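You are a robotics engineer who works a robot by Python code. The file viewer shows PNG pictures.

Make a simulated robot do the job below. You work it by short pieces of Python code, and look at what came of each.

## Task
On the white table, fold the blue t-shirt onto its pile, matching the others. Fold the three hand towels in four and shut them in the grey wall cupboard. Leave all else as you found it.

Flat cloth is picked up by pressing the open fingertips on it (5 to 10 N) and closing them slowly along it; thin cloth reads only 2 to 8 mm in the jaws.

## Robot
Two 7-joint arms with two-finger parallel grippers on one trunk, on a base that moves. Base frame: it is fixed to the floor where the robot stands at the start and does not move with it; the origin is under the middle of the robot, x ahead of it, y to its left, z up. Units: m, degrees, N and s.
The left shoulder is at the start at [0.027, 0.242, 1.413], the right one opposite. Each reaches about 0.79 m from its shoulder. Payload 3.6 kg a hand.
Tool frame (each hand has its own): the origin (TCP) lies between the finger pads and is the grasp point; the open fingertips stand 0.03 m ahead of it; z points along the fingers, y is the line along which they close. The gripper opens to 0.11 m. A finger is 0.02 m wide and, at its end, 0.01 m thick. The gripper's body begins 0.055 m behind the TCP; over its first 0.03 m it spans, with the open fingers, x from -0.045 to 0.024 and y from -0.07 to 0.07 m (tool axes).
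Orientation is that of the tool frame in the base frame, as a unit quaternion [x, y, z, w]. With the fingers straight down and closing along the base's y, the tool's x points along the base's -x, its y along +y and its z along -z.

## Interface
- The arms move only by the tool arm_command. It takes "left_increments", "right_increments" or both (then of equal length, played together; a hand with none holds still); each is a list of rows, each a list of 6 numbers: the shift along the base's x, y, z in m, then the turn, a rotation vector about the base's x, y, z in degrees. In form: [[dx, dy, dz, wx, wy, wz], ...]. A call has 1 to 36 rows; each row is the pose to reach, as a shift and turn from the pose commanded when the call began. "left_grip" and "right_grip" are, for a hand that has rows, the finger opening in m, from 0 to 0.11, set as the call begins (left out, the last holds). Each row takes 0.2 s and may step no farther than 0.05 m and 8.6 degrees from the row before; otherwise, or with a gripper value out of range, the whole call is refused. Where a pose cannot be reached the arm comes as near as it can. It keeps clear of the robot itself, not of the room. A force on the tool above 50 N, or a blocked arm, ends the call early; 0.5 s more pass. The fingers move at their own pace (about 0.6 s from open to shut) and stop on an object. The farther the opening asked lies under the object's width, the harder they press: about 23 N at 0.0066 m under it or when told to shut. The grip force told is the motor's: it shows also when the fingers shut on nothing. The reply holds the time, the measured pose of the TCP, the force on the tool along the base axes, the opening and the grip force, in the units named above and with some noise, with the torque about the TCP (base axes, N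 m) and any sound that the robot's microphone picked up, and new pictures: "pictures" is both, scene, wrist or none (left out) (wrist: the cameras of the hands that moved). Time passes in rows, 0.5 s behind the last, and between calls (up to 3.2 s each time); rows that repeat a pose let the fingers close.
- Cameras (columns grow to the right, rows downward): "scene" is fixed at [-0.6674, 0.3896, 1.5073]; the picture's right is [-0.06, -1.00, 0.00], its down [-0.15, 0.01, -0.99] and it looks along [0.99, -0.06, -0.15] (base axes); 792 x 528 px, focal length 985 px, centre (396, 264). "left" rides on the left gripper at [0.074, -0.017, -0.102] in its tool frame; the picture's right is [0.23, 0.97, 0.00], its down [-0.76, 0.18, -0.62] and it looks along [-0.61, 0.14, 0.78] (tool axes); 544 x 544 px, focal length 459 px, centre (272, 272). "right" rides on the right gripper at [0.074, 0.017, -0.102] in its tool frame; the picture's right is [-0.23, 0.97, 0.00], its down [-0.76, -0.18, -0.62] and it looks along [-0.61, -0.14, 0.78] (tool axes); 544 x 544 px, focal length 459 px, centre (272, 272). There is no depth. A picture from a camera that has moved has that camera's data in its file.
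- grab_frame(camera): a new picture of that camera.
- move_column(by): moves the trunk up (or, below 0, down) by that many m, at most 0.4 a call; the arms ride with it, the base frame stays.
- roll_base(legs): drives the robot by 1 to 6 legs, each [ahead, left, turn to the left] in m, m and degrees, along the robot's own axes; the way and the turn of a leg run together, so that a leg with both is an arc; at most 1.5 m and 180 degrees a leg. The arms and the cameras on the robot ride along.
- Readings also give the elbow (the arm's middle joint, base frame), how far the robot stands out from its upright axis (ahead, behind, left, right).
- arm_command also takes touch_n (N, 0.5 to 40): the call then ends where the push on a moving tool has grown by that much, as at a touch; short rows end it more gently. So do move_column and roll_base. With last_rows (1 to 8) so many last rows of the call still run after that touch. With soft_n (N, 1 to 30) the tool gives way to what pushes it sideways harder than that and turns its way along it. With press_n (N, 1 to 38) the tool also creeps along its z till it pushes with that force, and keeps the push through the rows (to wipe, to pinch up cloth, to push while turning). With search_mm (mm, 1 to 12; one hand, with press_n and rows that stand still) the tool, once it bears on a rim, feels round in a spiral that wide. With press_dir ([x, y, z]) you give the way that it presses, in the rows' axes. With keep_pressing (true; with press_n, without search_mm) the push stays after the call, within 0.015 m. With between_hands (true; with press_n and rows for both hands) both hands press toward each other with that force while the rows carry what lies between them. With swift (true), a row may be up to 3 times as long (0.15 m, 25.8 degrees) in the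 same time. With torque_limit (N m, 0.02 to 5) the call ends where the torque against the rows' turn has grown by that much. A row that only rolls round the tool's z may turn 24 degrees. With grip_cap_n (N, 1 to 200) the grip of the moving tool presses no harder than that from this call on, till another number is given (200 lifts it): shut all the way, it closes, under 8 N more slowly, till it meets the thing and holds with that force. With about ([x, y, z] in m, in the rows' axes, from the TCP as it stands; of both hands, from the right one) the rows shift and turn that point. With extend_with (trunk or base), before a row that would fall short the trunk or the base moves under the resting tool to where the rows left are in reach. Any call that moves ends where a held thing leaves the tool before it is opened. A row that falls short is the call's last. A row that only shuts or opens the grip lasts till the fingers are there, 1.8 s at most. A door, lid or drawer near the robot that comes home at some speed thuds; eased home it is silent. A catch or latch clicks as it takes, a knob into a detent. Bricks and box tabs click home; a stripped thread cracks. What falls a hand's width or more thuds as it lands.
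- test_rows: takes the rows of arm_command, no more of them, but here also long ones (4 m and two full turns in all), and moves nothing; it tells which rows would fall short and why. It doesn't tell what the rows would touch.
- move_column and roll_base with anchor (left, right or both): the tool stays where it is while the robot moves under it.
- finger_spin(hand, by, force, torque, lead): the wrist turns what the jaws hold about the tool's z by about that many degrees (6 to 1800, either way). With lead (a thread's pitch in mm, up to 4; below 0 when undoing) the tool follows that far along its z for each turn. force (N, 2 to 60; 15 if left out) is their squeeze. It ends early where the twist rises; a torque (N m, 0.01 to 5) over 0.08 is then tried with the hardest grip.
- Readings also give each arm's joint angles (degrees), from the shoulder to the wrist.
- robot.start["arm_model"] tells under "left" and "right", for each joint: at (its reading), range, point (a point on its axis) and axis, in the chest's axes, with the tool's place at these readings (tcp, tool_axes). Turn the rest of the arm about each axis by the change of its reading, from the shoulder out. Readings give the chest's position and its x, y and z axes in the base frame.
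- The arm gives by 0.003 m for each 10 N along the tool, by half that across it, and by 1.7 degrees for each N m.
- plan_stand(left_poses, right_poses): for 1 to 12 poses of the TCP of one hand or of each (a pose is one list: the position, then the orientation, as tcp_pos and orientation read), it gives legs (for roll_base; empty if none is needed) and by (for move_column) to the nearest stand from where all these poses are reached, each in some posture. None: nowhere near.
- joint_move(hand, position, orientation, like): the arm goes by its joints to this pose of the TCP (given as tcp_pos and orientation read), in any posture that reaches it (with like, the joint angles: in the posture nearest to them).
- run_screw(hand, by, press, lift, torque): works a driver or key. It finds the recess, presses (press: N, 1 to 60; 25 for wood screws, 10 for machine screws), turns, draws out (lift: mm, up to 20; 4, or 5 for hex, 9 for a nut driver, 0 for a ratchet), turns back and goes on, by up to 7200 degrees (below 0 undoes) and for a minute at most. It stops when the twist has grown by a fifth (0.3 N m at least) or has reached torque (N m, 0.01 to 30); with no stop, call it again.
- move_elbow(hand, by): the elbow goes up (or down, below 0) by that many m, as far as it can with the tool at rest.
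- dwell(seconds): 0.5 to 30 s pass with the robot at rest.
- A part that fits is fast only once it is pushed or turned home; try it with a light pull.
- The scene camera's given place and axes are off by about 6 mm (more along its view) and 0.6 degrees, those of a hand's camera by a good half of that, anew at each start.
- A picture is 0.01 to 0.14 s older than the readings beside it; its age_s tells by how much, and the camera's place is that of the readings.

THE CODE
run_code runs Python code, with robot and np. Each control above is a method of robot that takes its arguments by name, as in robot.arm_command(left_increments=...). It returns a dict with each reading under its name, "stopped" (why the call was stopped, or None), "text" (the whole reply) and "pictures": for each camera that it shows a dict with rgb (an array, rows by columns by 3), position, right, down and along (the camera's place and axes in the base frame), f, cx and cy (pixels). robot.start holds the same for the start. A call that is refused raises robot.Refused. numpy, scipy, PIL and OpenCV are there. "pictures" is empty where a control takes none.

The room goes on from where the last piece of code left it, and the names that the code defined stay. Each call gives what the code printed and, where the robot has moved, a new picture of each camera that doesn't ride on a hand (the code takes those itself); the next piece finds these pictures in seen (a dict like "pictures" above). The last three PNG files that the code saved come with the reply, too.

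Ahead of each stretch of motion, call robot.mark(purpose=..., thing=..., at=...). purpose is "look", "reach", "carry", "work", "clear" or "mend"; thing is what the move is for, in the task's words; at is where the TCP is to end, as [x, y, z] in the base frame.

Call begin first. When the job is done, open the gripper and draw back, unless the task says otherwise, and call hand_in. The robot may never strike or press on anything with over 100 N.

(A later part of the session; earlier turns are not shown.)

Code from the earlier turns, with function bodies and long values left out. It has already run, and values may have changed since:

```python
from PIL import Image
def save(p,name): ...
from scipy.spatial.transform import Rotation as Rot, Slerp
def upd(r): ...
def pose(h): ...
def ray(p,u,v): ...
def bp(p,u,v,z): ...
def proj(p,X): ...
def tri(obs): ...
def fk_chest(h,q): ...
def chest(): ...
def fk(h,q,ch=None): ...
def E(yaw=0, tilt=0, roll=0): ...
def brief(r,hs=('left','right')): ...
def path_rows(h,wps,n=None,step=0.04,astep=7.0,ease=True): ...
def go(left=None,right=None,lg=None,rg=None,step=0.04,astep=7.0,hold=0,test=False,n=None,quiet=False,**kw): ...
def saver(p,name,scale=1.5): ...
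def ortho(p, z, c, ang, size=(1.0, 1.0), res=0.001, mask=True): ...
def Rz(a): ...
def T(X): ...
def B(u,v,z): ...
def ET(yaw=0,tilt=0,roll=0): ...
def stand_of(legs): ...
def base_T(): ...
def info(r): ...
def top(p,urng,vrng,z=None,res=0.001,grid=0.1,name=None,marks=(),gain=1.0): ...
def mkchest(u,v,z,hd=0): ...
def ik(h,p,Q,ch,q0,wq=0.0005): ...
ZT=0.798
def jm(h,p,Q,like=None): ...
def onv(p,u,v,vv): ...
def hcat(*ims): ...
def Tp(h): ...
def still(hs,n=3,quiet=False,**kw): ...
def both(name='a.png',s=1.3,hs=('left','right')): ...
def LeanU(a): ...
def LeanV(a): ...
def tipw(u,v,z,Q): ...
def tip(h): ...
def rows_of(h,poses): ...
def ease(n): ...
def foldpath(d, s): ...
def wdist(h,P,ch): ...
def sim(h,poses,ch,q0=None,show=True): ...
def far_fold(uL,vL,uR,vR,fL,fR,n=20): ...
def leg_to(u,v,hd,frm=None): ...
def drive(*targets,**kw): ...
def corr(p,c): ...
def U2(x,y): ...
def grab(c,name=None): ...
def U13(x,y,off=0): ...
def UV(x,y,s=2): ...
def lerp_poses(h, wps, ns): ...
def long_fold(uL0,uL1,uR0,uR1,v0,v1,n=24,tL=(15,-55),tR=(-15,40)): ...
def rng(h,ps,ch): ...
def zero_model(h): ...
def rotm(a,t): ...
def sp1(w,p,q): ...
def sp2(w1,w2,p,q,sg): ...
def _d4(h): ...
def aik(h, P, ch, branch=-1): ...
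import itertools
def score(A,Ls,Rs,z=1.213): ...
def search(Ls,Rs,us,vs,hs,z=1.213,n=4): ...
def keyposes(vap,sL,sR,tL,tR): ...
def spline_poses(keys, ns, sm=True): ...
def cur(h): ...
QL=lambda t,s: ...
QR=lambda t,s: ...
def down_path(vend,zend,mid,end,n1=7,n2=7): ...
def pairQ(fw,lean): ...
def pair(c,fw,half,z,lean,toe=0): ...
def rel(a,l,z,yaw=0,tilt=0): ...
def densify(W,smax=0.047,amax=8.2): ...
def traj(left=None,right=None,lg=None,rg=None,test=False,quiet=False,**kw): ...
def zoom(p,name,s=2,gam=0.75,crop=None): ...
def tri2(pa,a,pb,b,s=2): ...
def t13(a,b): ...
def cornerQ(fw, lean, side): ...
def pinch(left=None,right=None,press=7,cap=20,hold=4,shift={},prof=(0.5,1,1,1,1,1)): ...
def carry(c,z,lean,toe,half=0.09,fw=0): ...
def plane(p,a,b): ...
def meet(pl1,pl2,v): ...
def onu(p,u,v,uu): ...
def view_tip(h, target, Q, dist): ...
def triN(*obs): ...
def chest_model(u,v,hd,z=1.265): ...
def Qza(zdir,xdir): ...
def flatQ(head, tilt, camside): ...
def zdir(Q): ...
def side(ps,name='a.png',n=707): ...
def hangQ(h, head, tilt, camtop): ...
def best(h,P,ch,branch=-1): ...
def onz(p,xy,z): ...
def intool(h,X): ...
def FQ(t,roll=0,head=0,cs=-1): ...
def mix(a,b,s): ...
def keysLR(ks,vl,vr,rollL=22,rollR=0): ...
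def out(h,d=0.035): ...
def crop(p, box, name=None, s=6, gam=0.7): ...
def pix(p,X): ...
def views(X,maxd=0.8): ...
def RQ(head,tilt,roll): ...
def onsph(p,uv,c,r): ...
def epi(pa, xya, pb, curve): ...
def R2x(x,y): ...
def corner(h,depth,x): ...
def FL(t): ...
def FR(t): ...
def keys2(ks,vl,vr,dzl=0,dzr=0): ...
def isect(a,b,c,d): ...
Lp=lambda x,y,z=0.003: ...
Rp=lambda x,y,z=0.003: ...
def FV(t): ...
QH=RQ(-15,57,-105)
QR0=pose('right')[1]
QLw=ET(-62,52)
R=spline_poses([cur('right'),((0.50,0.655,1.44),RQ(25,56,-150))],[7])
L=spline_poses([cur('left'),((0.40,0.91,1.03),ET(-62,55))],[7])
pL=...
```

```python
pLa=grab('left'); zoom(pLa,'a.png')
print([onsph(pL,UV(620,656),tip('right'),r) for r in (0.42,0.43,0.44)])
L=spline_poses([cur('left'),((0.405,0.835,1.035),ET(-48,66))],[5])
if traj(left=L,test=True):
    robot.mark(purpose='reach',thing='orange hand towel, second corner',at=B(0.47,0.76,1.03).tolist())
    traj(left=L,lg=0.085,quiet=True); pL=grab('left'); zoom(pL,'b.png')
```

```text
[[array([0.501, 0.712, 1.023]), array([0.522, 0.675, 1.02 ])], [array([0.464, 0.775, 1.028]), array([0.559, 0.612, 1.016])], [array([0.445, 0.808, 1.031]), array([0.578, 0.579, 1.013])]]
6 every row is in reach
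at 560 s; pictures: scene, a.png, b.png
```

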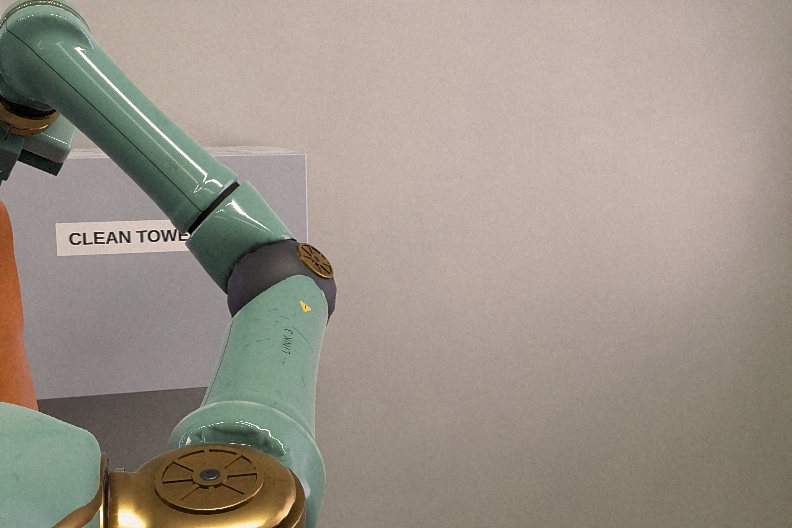

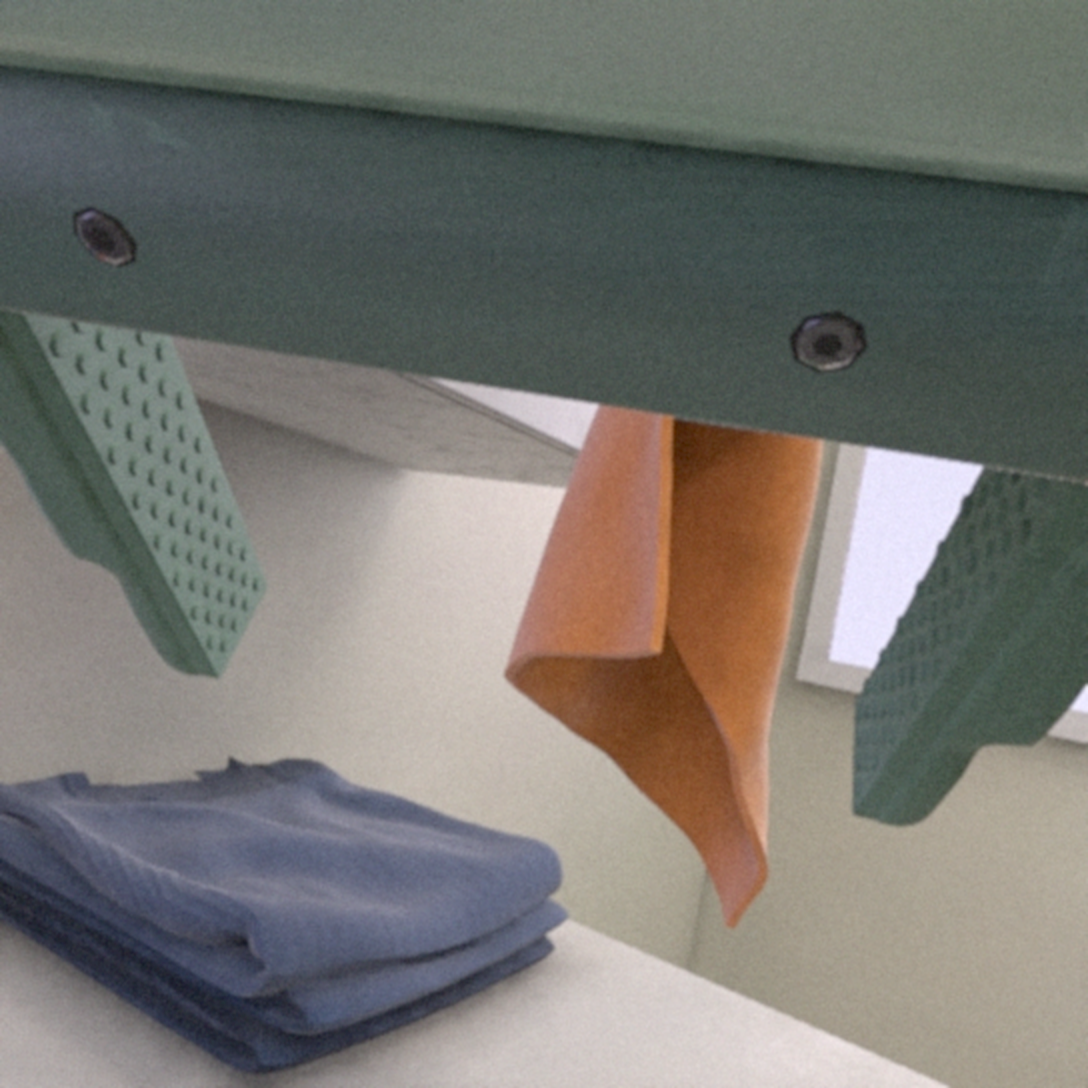

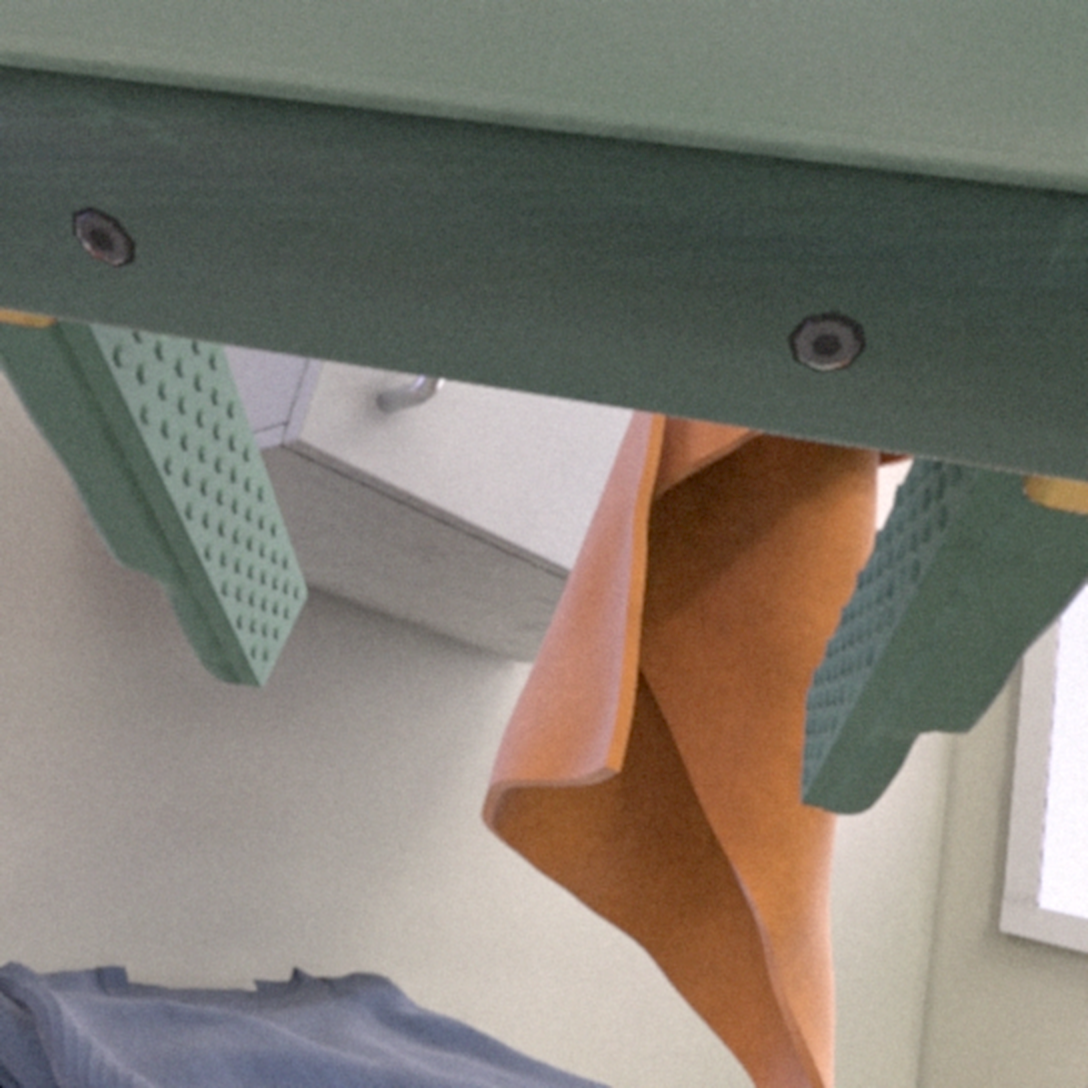

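```python
pLb=pL
print('O3',triN((pLa,(657,654)),(pLb,(614,771))))
cv=[(614,771),(585,781),(540,785),(500,786),(485,815)]
for xy in ((630,655),(590,656),(550,656),(520,658)): print('flap',epi(pLa,xy,pLb,cv))
print('fold',triN((pLa,(508,674)),(pLb,(485,815))))
```

```text
O3 (array([0.464, 0.751, 1.029]), [[0.8, -1.5], [-1.0, 2.0]])
flap (array([0.483, 0.736, 1.026]), array([603., 775.]), [[0.0, -0.0], [-0.0, 0.0]])
flap (array([0.504, 0.728, 1.022]), array([568., 783.]), [[-0.0, 0.1], [0.0, -0.1]])
flap (array([0.522, 0.729, 1.019]), array([526., 785.]), [[-0.0, 0.1], [0.0, -0.1]])
flap (array([0.538, 0.727, 1.015]), array([497., 791.]), [[0.0, 0.0], [0.0, -0.1]])
fold (array([0.544, 0.725, 1.006]), [[0.2, -0.4], [-0.3, 0.5]])
at 560 s; pictures: none, as the robot has not moved
```

```python
Qg=ET(-38,78)
L=spline_poses([cur('left'),((0.440,0.772,1.036),ET(-40,75)),((0.482,0.7375,1.033),Qg)],[3,3])
if traj(left=L,test=True):
    traj(left=L,lg=0.05,quiet=True); pL=grab('left'); zoom(pL,'b.png')
```

```text
7 every row is in reach
at 562 s; pictures: scene, b.png
```

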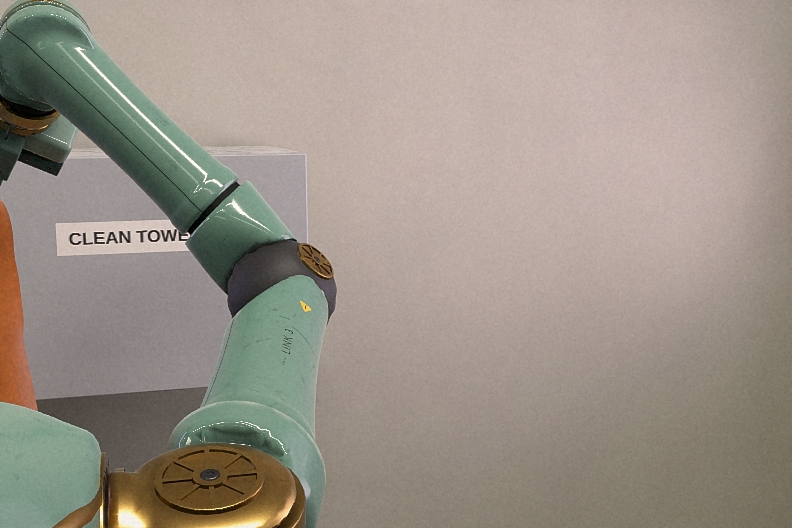

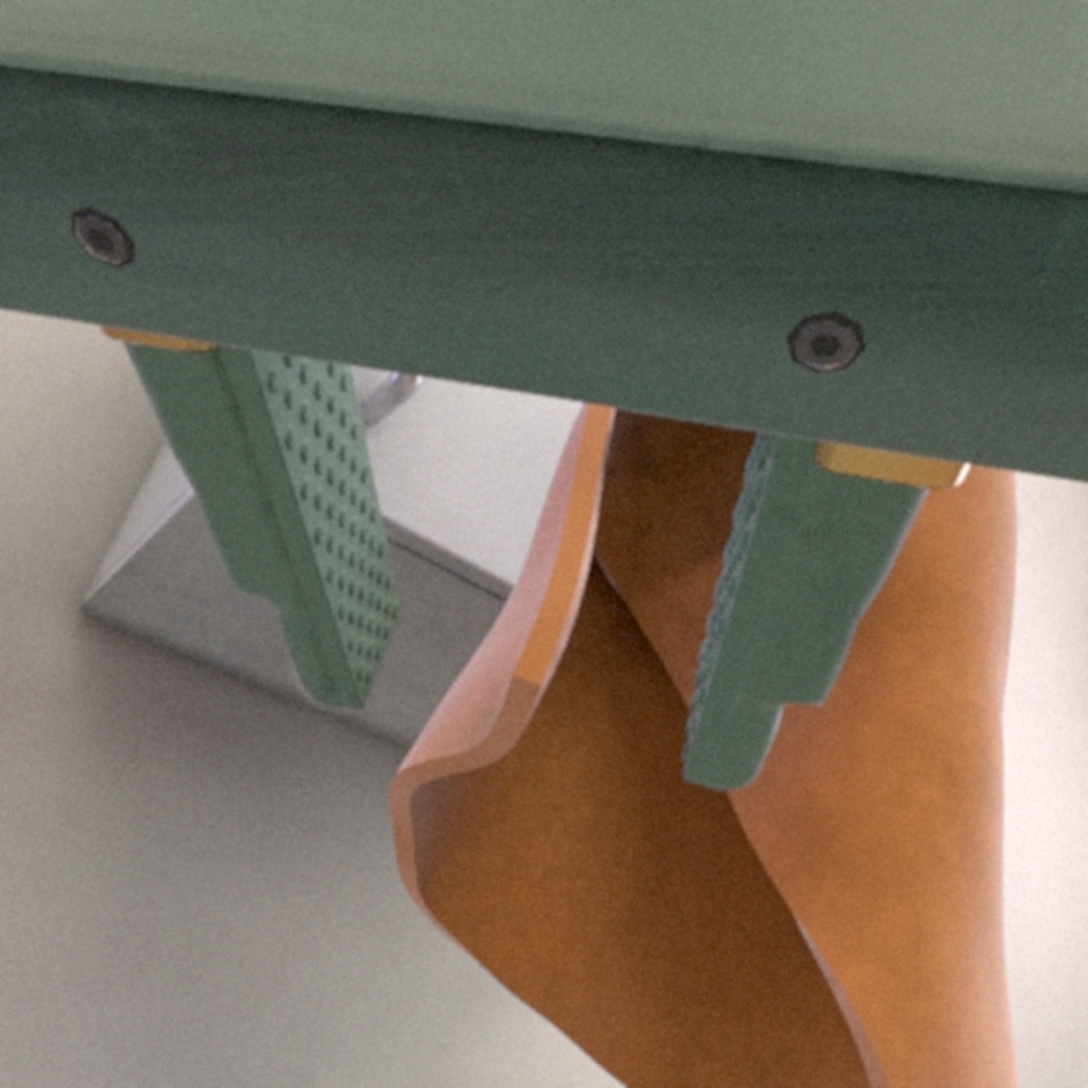

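```python
p,Q=pose('left'); P=(p+Q.apply([0,0,0.007]),Q)
traj(left=[P]*4,lg=0.0); pL=grab('left'); zoom(pL,'b.png')
print(tip('left'),tip('right'),np.linalg.norm(tip('left')-tip('right')))
def PR(lean,inw=45,roll=0):
    # fingers inward (+v) by inw from vertical, camera on top, then leaning toward the robot by lean
    return Rot.from_rotvec(-np.radians(lean)*B(0,1,0))*pairQ(90,inw)*Rot.from_euler('z',roll,degrees=True)
print(np.round(T(PR(30).apply([0,0,1])),2))
ch=chest_model(-0.10,0.84,0,1.265)
for roll in (0,25):
  for nm,(u,z,l) in dict(start=(0.38,1.17,20),mid=(0.435,1.065,15),turn=(0.565,0.94,12),back=(0.44,0.86,25),end=(0.42,0.825,35)).items():
    m,q,el=best('right',tipw(u,0.65,z,PR(l,45,roll)),ch); print(roll,nm,round(m),np.round(q))
```

```text
t 563.2 stopped: None
  left [0.3056, 0.8287, 1.0367] [0.18, 0.758, -0.144, 0.611] F [0.2, 1.4, -1.9] w 0.0029 23.2 q [21.7, 10.8, -26.9, 107.3, 38.9, -45.6, 4.4] el [-0.1162, 1.001, 0.9741]
  ! left joints allow a turn about the tool's z of: [330.0, -50.0]
[0.486 0.734 1.03 ] [0.501 0.655 1.44 ] 0.41725089398629084
[ 0.35  0.71 -0.61]
0 start 30 [ 83.  66. -65. 110. 134. -73. 142.]
0 mid 37 [ 65.  53. -55.  92. 127. -78. 134.]
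0 turn -13 [ 76.  22. -80.  26. 151. -82.  97.]
0 back 57 [ 33.  36. -35.  76. 107. -66. 100.]
0 end 54 [ 21.  32. -25.  79. 101. -59.  84.]
25 start 20 [ 119.   66. -110.  110.  144.  -57.  152.]
25 mid 25 [ 89.  57. -90.  92. 139. -61. 146.]
25 turn -13 [ 76.  22. -80.  26. 151. -82. 122.]
25 back 50 [ 40.  42. -50.  76. 114. -56. 121.]
25 end 54 [ 21.  32. -25.  79. 101. -59. 109.]
at 563 s; pictures: scene, b.png
```

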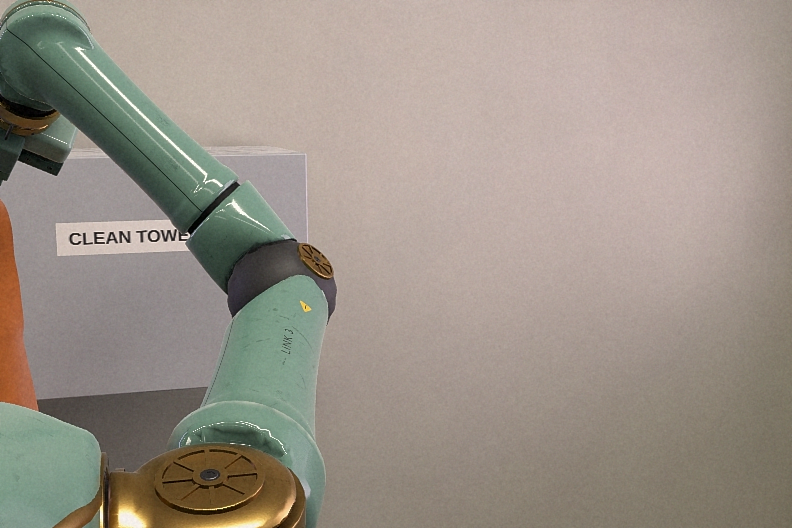

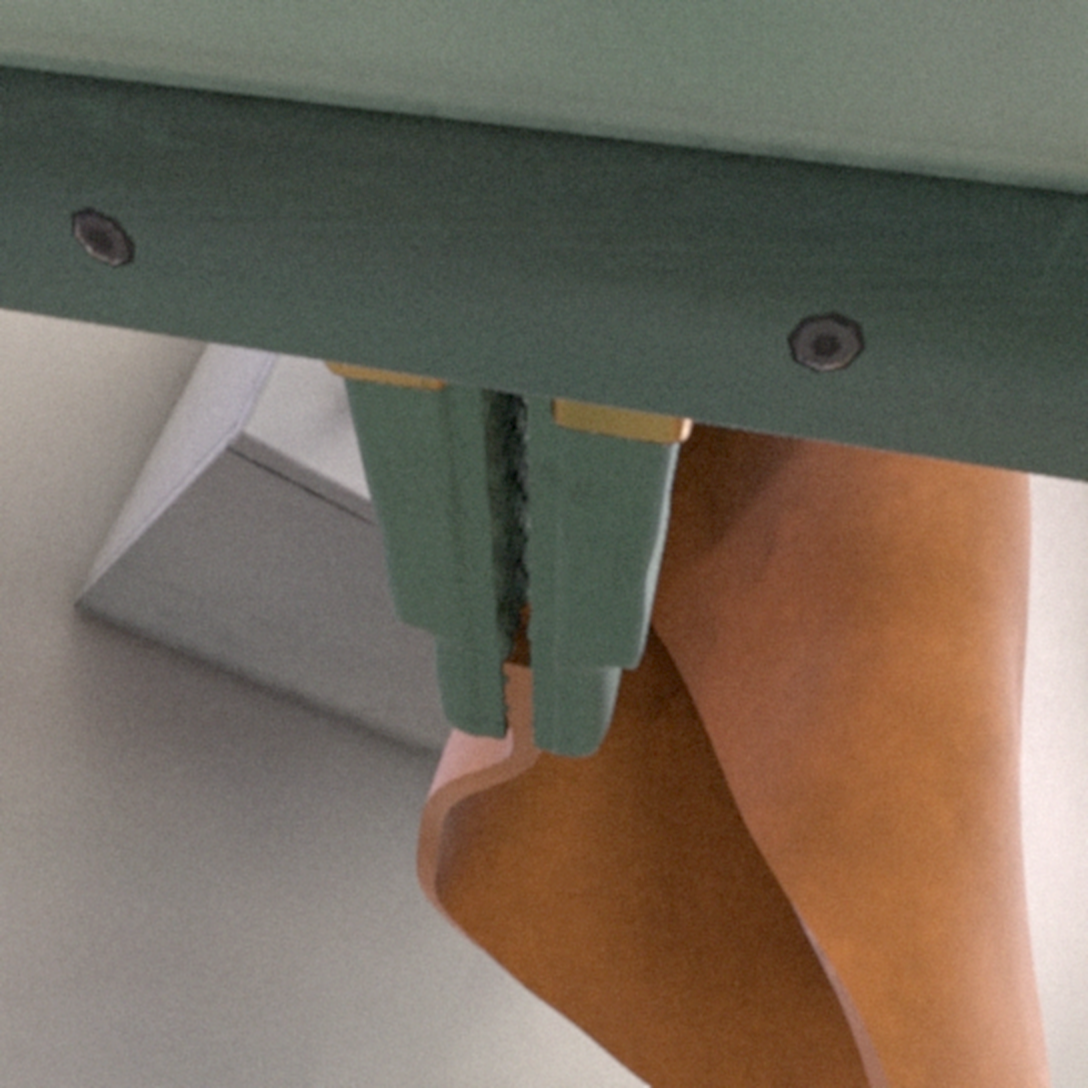

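```python
def bestneg(h,P,ch):
    q,mg,el=aik(h,P,ch); mg=np.where((q[:,6]>0)|(q[:,4]<-100),-99,mg); i=mg.argmax(); return mg[i],q[i],T(el[i])
def clear(P):
    p,Q=P; pts=[(x,y,z) for x in(-0.045,0.024) for y in(-0.07,0.07) for z in(-0.055,-0.085)]+[(x,y,z) for x in(0.055,0.10) for y in(-0.005,0.04) for z in(-0.095,-0.135)]+[(x,y,-0.19) for x in(-0.05,0.05) for y in (-0.05,0.05)]
    return float((p+Q.apply(pts))[:,2].min()-ZT)
Qh=Qza((0,1,0),(0,0,1)); Qf=Qza((0,1,0),(-1,0,0)); Qm=mix(Qh,Qf,0.3)
for A in ((-0.10,0.84,0),(-0.06,0.88,0)):
  ch=chest_model(*A,1.265)
  for nm,(u,z,Qi) in dict(start=(0.38,1.17,Qh),turn=(0.555,0.94,Qh),end=(0.42,0.825,Qf)).items():
    o=[]
    for h_,t,r in itertools.product((20,35,50,65,80),(35,45,55,65),(-200,-185,-170,-155)):
        Q=RQ(h_,t,r); P=tipw(u,0.66,z,Q)
        if clear(P)<0.012: continue
        d=np.degrees((Q*Qi.inv()).magnitude())
        if o and len([x for x in o if x[0]<d])>=2: continue
        m,q,el=bestneg('right',P,ch)
        if m>=20: o.append((round(d),(h_,t,r),round(m),np.round(q).astype(int).tolist()))
    print(A,nm,sorted(o)[:2])
```

```text
(-0.1, 0.84, 0) start [(38, (65, 65, -170), 25, [38, 12, 15, 117, 126, -138, -147]), (38, (80, 65, -155), 25, [42, 24, 5, 104, 137, -129, -147])]
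(-0.1, 0.84, 0) turn [(72, (20, 65, -200), 29, [82, 39, -115, 87, -8, -34, -78]), (73, (20, 65, -185), 29, [82, 39, -115, 87, -8, -34, -63])]
(-0.1, 0.84, 0) end [(104, (35, 55, -200), 22, [72, 47, -120, 95, -31, -27, -74]), (110, (35, 65, -185), 29, [63, 47, -115, 91, -56, -34, -37])]
(-0.06, 0.88, 0) start [(46, (65, 55, -170), 28, [36, 32, 10, 122, 133, -130, -144]), (46, (65, 65, -155), 30, [28, 31, 15, 122, 129, -117, -142])]
(-0.06, 0.88, 0) turn [(72, (20, 65, -200), 30, [81, 49, -115, 96, -13, -35, -77]), (73, (20, 65, -185), 30, [81, 49, -115, 96, -13, -35, -62])]
(-0.06, 0.88, 0) end [(104, (35, 55, -200), 22, [69, 56, -120, 101, -40, -27, -71]), (110, (35, 65, -185), 30, [60, 55, -115, 96, -64, -35, -33])]
at 563 s; pictures: none, as the robot has not moved
```

```python
QL0=pose('left')[1]; QR0=pose('right')[1]; QR1=RQ(50,58,-170)
L=spline_poses([cur('left'),((0.45,0.84,1.135),mix(QL0,FL(25),0.5)),((0.385,0.925,1.17),FL(25))],[7,9])
R=spline_poses([cur('right'),((0.47,0.60,1.385),mix(QR0,QR1,0.35)),((0.385,0.518,1.175),QR1)],[7,9])
print([round(float(np.linalg.norm((a[0]+0.03*a[1].apply([0,0,1]))-(b[0]+0.03*b[1].apply([0,0,1])))),3) for a,b in zip(L,R)])
if traj(L,R,test=True):
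    robot.mark(purpose='work',thing='orange hand towel: spread its long edge',at=L[-1][0].tolist())
    traj(L,R)
    robot.mark(purpose='carry',thing='orange hand towel to the free part of the table',at=B(0.385,1.06,1.19).tolist())
    drive((-0.084,0.85,0))
    p,Q=pose('right')
    robot.mark(purpose='work',thing='orange hand towel: draw the edge taut',at=(p+B(0,-0.02,0)).tolist())
    r=upd(robot.arm_command(right_increments=[[*B(0,-0.0025*i,0),0,0,0] for i in range(1,15)],touch_n=1.2)); brief(r,['left','right'])
    pL,pR=both('a.png'); print(tip('left'),tip('right'))
```

```text
[0.409, 0.394, 0.379, 0.366, 0.356, 0.35, 0.347, 0.348, 0.349, 0.351, 0.354, 0.358, 0.365, 0.374, 0.386, 0.399, 0.407]
17 every row is in reach
t 568.1 stopped: None
  left [0.1826, 0.9799, 1.1978] [0.617, 0.757, 0.167, 0.138] F [-0.4, 0.1, -1.2] w 0.0029 23.2 q [85.6, 46.5, -56.4, 122.4, 126.3, -138.0, 29.5] el [-0.031, 1.1849, 1.24]
  right [0.2626, 0.5617, 1.1908] [0.788, 0.378, 0.393, -0.286] F [-1.2, 0.8, -0.5] w 0.0067 7.1 q [37.2, 57.1, -12.2, 128.3, 105.4, -79.2, -149.1] el [0.039, 0.229, 1.1299]
  ! left joints allow a turn about the tool's z of: [220.0, -160.0]
  ! right joints allow a turn about the tool's z of: [330.0, -30.0]
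t 569.7 stopped: None
  left [0.1553, 1.111, 1.1982] [0.616, 0.757, 0.167, 0.137] F [0.0, -0.4, -1.4] w 0.0029 22.6 q [85.6, 46.5, -56.4, 122.4, 126.2, -138.0, 29.5] el [-0.0589, 1.317, 1.2399]
  right [0.2359, 0.6934, 1.1906] [0.788, 0.379, 0.392, -0.285] F [-1.1, 1.1, -0.5] w 0.0067 7.8 q [37.6, 57.2, -12.6, 128.4, 105.3, -79.5, -148.7] el [0.0141, 0.3621, 1.131]
base (array([-0.078,  0.85 ]), 0.0) stands out [0.48, 0.33, 0.52, 0.58]
t 571.6 stopped: stopped in row 6 (right hand): the force on the tool changed by as much as was asked; the commanded pose now lies on the row's line, as far along as the tool got
  left [0.155, 1.1124, 1.1981] [0.616, 0.757, 0.166, 0.139] F [0.1, -1.0, -1.4] w 0.0029 22.6 q [85.5, 46.5, -56.3, 122.4, 126.2, -137.9, 29.4] el [-0.0589, 1.317, 1.2399]
  right [0.2374, 0.6841, 1.1908] [0.789, 0.38, 0.391, -0.284] F [-1.6, 2.1, -0.1] w 0.0067 7.9 q [35.8, 58.6, -10.5, 127.6, 107.3, -78.8, -151.2] el [0.0079, 0.3548, 1.1329]
  ! right joints allow a turn about the tool's z of: [330.0, -20.0]
  ! stopped in row 6 (right hand): the force on the tool changed by as much as was asked; the commanded pose now lies on the row's line, as far along as the tool got
[0.385 1.06  1.171] [0.384 0.643 1.175]
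at 572 s; pictures: scene, a.png
```

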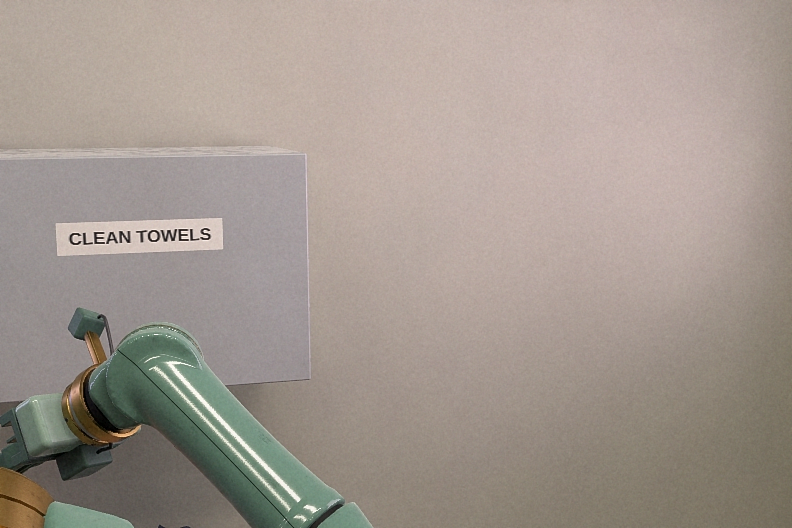

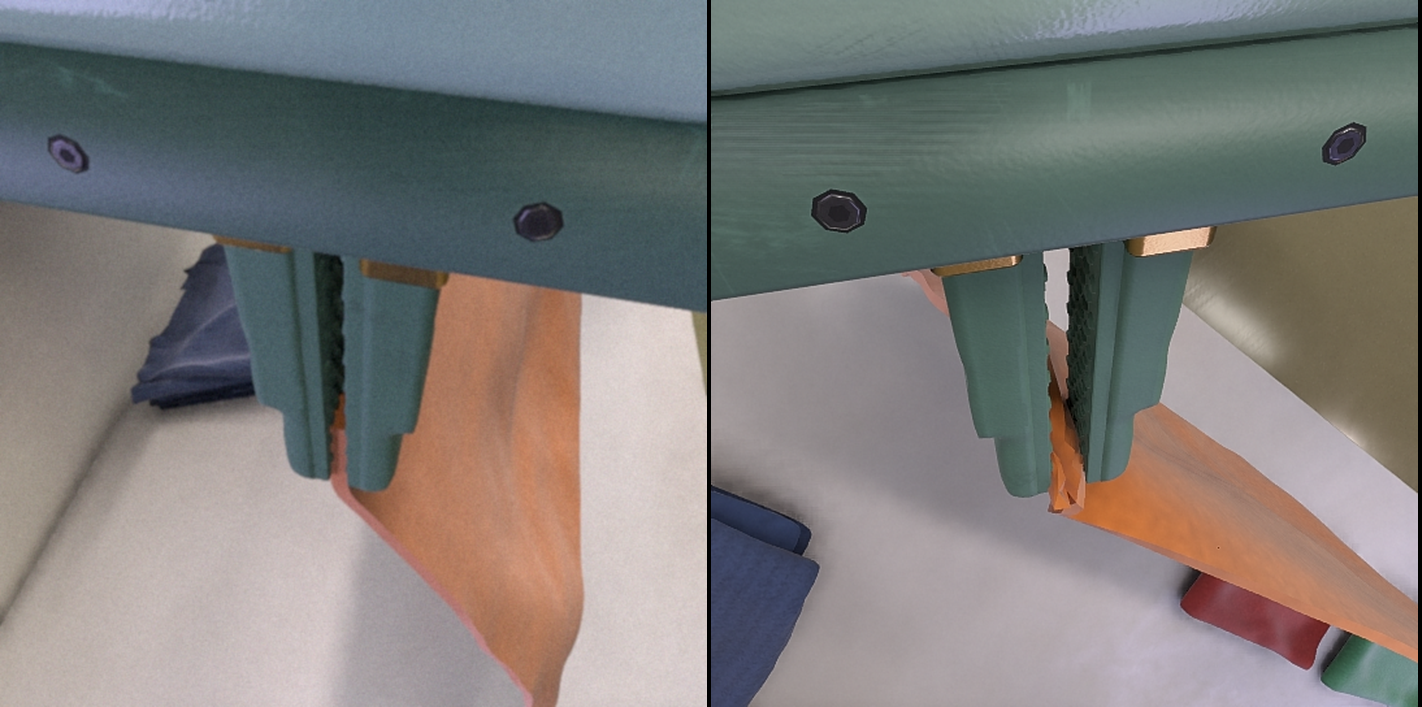

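```python
vl,vr=1.059,0.645
ks=[(0.392,1.11,22),(0.435,1.065,18),(0.562,0.945,15)]; QRs=[RQ(46,58,-172),RQ(42,58,-175),RQ(32,58,-182)]
KL=[cur('left')]+[((u,vl,z),FL(t)) for u,z,t in ks]; KR=[cur('right')]+[((u,vr,z+0.004),Q) for (u,z,t),Q in zip(ks,QRs)]
L=spline_poses(KL,[3,3,9]); R=spline_poses(KR,[3,3,9])
L+=spline_poses([KL[-1],((0.500,vl,0.887),FL(8))],[5]); R+=spline_poses([KR[-1],((0.500,vr,0.891),RQ(32,52,-185))],[5])
if traj(L,R,test=True):
    robot.mark(purpose='work',thing='orange hand towel: first fold',at=tipw(0.42,vl,0.82,FL(48))[0].tolist())
    traj(L,R); pL,pR=both('a.png')
```

```text
22 every row is in reach
t 577.9 stopped: None
  left [0.2766, 1.1364, 0.9162] [0.631, 0.772, 0.054, 0.043] F [0.1, -0.5, -0.7] w 0.0029 23.1 q [56.1, 22.6, -48.9, 70.0, 79.4, -109.1, -23.2] el [-0.0271, 1.211, 1.0919]
  right [0.3451, 0.7151, 0.9097] [0.818, 0.368, 0.417, -0.146] F [-0.9, 1.0, 0.4] w 0.0067 7.4 q [46.6, 49.3, -65.9, 93.3, 51.5, -30.3, -158.2] el [0.0451, 0.4081, 1.104]
  ! left joints allow a turn about the tool's z of: [150.0, -240.0]
  ! right joints allow a turn about the tool's z of: [360.0, -140.0]
at 578 s; pictures: scene, a.png
```

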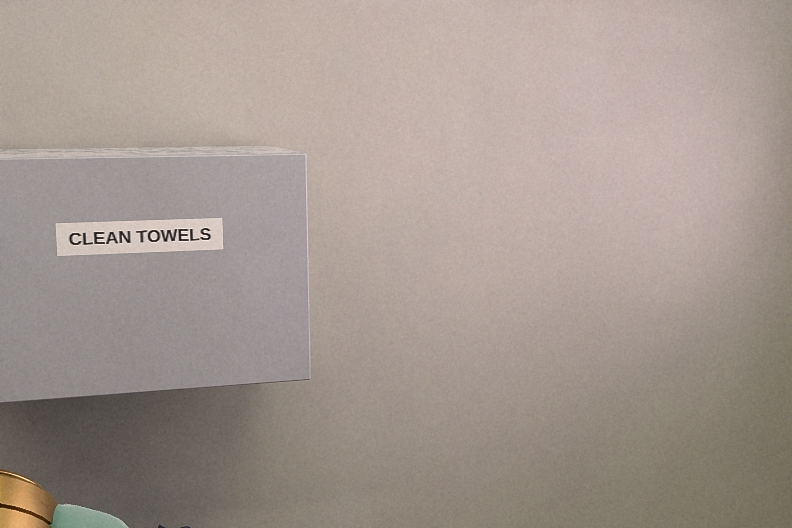

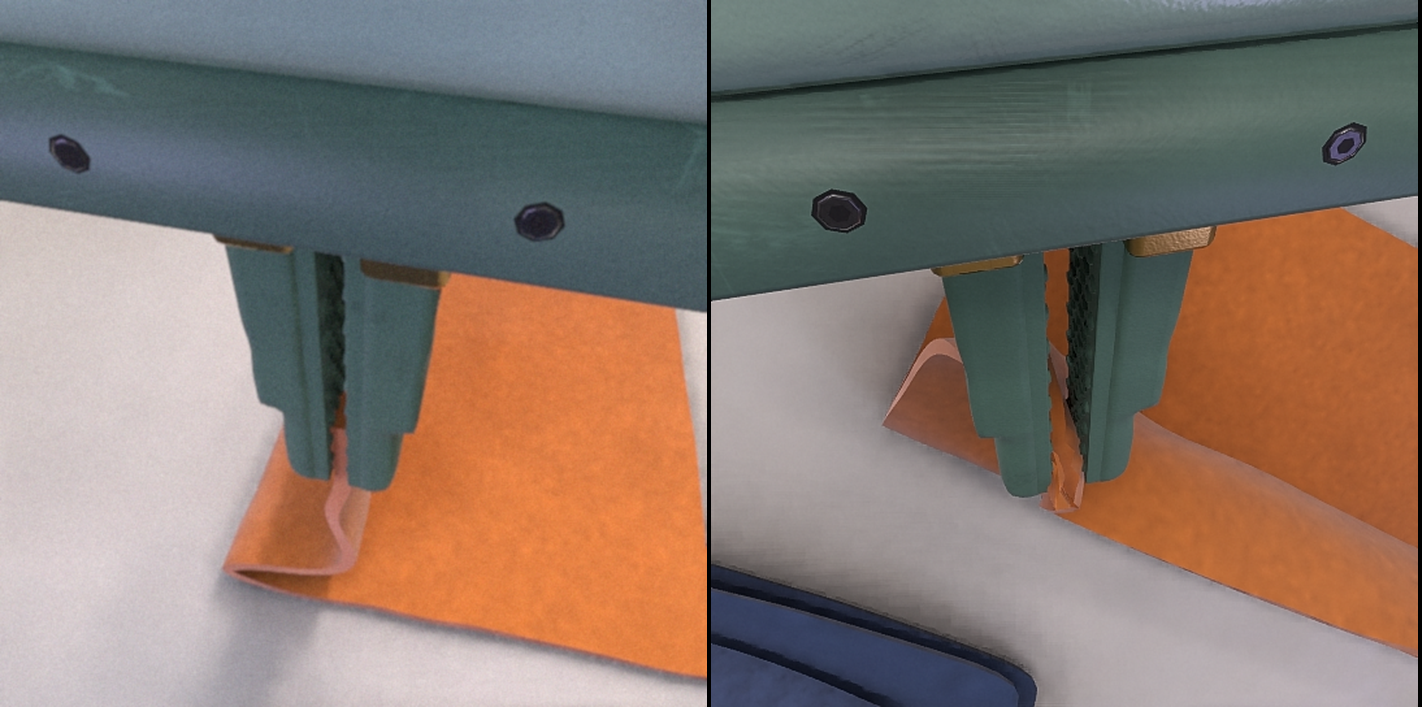

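```python
print('L edge',Lp(676,310),Lp(706,545),'side',Lp(330,601),Lp(700,674),'corner',isect(Lp(676,310),Lp(706,545),Lp(330,601),Lp(700,674)),'fold',Lp(224,570,0.01))
print('R edge',Rp(1335,209),Rp(1416,245),'side',Rp(945,298),Rp(912,360),'corner',isect(Rp(1335,209),Rp(1416,245),Rp(945,298),Rp(912,360)),'fold',Rp(884,425,0.01))
print(tip('left'),tip('right'))
```

```text
L edge [0.393 0.921 0.801] [0.393 1.031 0.801] side [0.516 1.073 0.801] [0.4   1.072 0.801] corner [0.393 1.072] fold [0.555 1.071 0.808]
R edge [0.395 0.724 0.801] [0.391 0.763 0.801] side [0.493 0.605 0.801] [0.52  0.604 0.801] corner [0.407 0.609] fold [0.546 0.605 0.808]
[0.5   1.059 0.886] [0.5   0.645 0.891]
at 578 s; pictures: none, as the robot has not moved
```

```python
Qe=RQ(35,50,-195); print(clear(tipw(0.414,0.649,0.821,Qe)))
L=spline_poses([cur('left'),((0.430,1.062,0.865),FL(28)),((0.407,1.063,0.821),FL(48))],[5,4])
R=spline_poses([cur('right'),((0.434,0.647,0.868),RQ(33,51,-190)),((0.412,0.649,0.821),Qe)],[5,4])
if traj(L,R,test=True):
    traj(L,R); pL,pR=both('a.png')
```

```text
0.03046086940794257
10 every row is in reach
t 580.8 stopped: None
  left [0.1671, 1.1176, 0.8419] [0.58, 0.707, 0.313, 0.258] F [-0.6, 0.6, -1.3] w 0.0029 23.0 q [20.4, 40.0, -53.3, 107.8, 11.7, -68.7, -4.7] el [-0.1989, 1.262, 1.021]
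  right [0.26, 0.7012, 0.8403] [0.782, 0.461, 0.404, -0.114] F [-1.0, 0.6, 1.0] w 0.0067 7.3 q [37.4, 53.9, -71.7, 100.1, 27.6, -24.4, -151.4] el [0.0101, 0.384, 1.092]
  ! left joints allow a turn about the tool's z of: [240.0, -140.0]
  ! right joints allow a turn about the tool's z of: [330.0, -120.0]
at 581 s; pictures: scene, a.png
```

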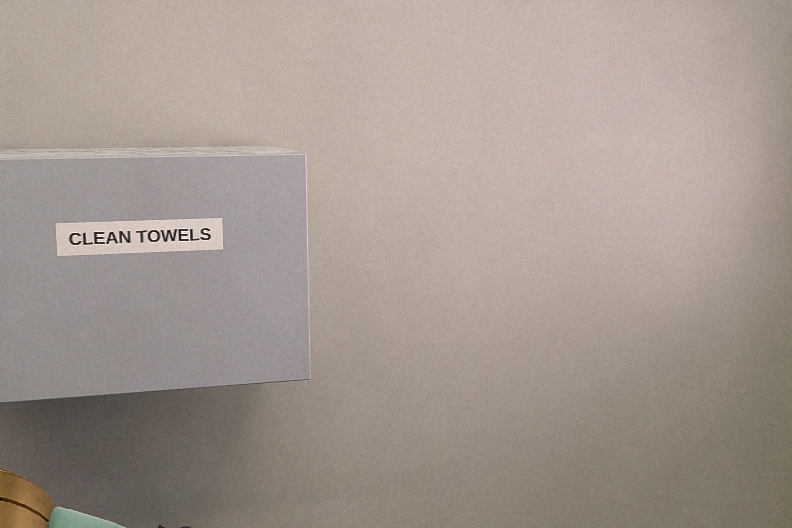

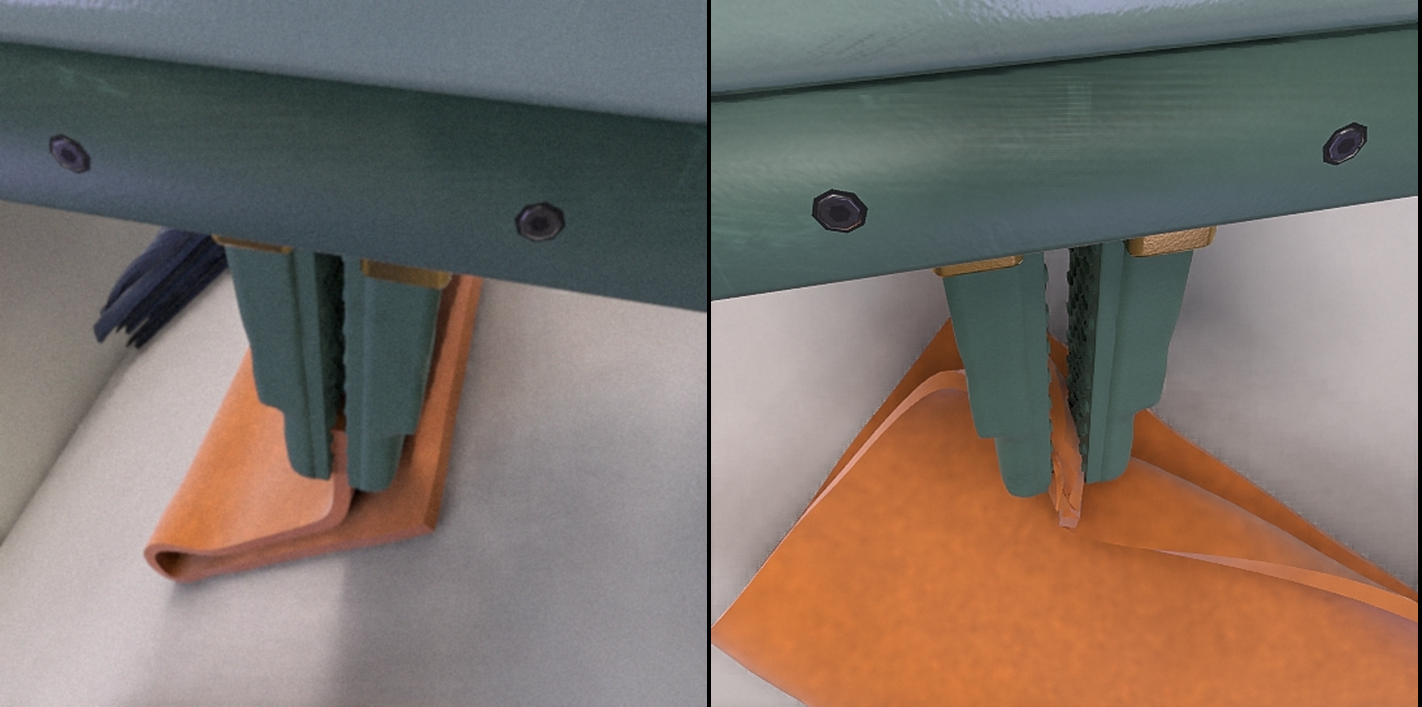

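```python
A1=(0.04,0.68,0); du,dv=base_T()[0]-np.array(A1[:2])
QLe=pose('left')[1]; QRe=pose('right')[1]; QLp=flatQ(-90,-7,-1); QRw=ET(60,35)
pr=tip('right')
L=spline_poses([cur('left'),cur('left'),out('left',0.04),((0.34,0.99,0.95),mix(QLe,QLp,0.45)),((0.47+du,0.62+dv,0.93),QLp)],[2,4,7,11])
R=spline_poses([cur('right'),cur('right'),(pr+np.array([-0.035,-0.035,0.03]),QRe),((0.33,0.55,0.96),RQ(45,42,-130)),((0.40+du,0.33+dv,1.0),QRw)],[2,4,7,11])
if traj(L,R,test=True):
    robot.mark(purpose='clear',thing='orange hand towel',at=L[-1][0].tolist())
    traj(L,R,lg=0.018,rg=0.028); pR1=grab('right'); zoom(pR1,'c.png')
```

```text
Traceback (most recent call last):
  File "code198", line 6, in <module>
    if traj(L,R,test=True):
       ~~~~^^^^^^^^^^^^^^^
  File "code60", line 18, in traj
    t=robot.test_rows(**a)['text']; print(len(list(a.values())[0]),t); return 'every row' in t
      ~~~~~~~~~~~~~~~^^^^^
Refused: the rows must be a list of 1 to 36 entries
at 581 s; pictures: none, as the robot has not moved
```

```python
QRw=RQ(55,66,-165)
L=spline_poses([cur('left'),cur('left'),out('left',0.04),((0.34,0.99,0.95),mix(QLe,QLp,0.45)),((0.47+du,0.62+dv,0.93),QLp)],[2,4,6,8])
R=spline_poses([cur('right'),cur('right'),(pr+np.array([-0.035,-0.035,0.03]),QRe),((0.33,0.56,0.95),mix(QRe,QRw,0.5)),((0.42+du,0.36+dv,1.0),QRw)],[2,4,6,8])
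if traj(L,R,test=True):
    robot.mark(purpose='clear',thing='orange hand towel',at=L[-1][0].tolist())
    traj(L,R,lg=0.018,rg=0.028); pR1=grab('right'); zoom(pR1,'c.png')
```

```text
21 every row is in reach
t 588.6 stopped: None
  left [0.1899, 0.8405, 0.9595] [-0.099, 0.993, 0.062, -0.007] F [-0.5, -0.2, -0.4] w 0.018 0.0 q [74.5, -5.0, -84.8, 72.4, 107.9, -120.2, 117.5] el [0.0491, 1.0681, 1.1581]
  right [0.181, 0.5538, 1.0124] [0.754, 0.365, 0.415, -0.354] F [-1.4, 0.8, 0.0] w 0.0278 0.1 q [105.9, 98.3, -134.4, 115.1, -23.7, 34.8, -102.0] el [-0.111, 0.2829, 1.2382]
  ! left joints allow a turn about the tool's z of: [300.0, -60.0]
  ! right joints allow a turn about the tool's z of: [290.0, -80.0]
at 589 s; pictures: scene, c.png
```

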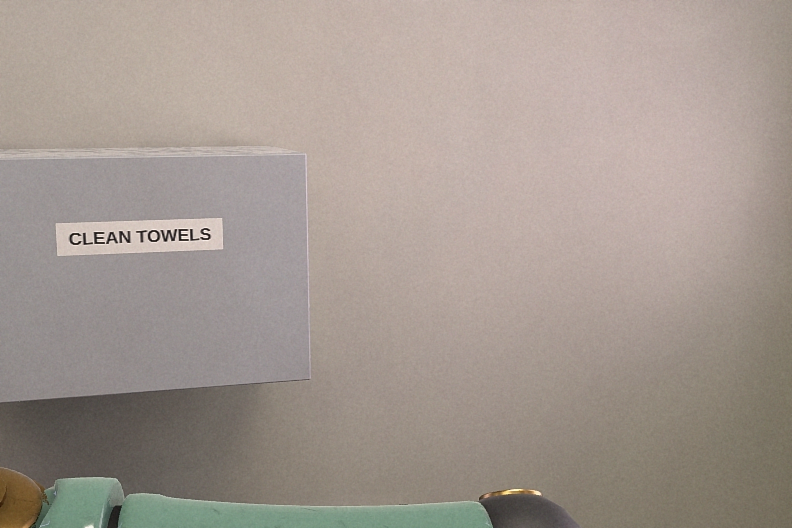

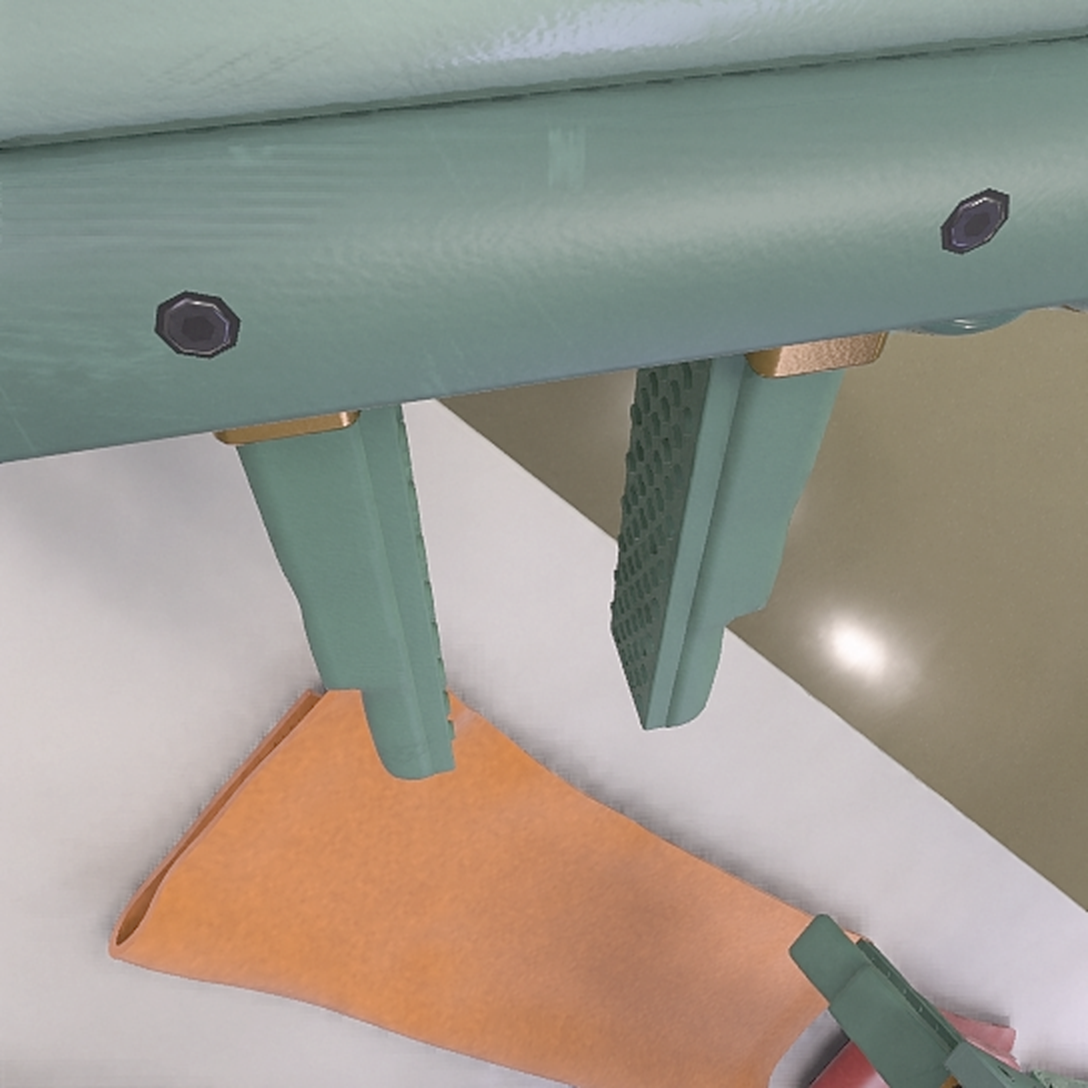

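```python
robot.mark(purpose='reach',thing='orange hand towel, right end',at=B(0.47,0.62,0.96).tolist())
drive(A1)
pL,pR=both('a.png'); print(tip('left'),tip('right'))
a=top(pL,(0.30,0.62),(0.50,0.80),z=ZT+0.006,res=0.0005,grid=0.05); b=top(pR1,(0.30,0.62),(0.50,1.15),z=ZT+0.006,res=0.0008,grid=0.05); c=top(pR,(0.30,0.62),(0.50,1.15),z=ZT+0.006,res=0.0008,grid=0.05)
Image.fromarray(hcat(a,np.vstack([b,c]))).save('b.png')
```

```text
t 590.8 stopped: None
  left [0.3384, 0.6953, 0.9592] [-0.098, 0.993, 0.062, -0.007] F [-0.5, 0.0, -0.3] w 0.018 0.0 q [74.5, -5.0, -84.8, 72.4, 107.9, -120.2, 117.5] el [0.1971, 0.9231, 1.1582]
  right [0.3288, 0.4081, 1.012] [0.754, 0.364, 0.415, -0.355] F [-1.2, 0.8, 0.0] w 0.0278 0.0 q [105.9, 98.3, -134.4, 115.1, -23.7, 34.8, -102.0] el [0.0361, 0.1378, 1.238]
base (array([0.033, 0.683]), -0.3) stands out [0.49, 0.3, 0.3, 0.62]
[0.469 0.618 0.929] [0.419 0.358 1.   ]
at 591 s; pictures: scene, a.png, b.png
```

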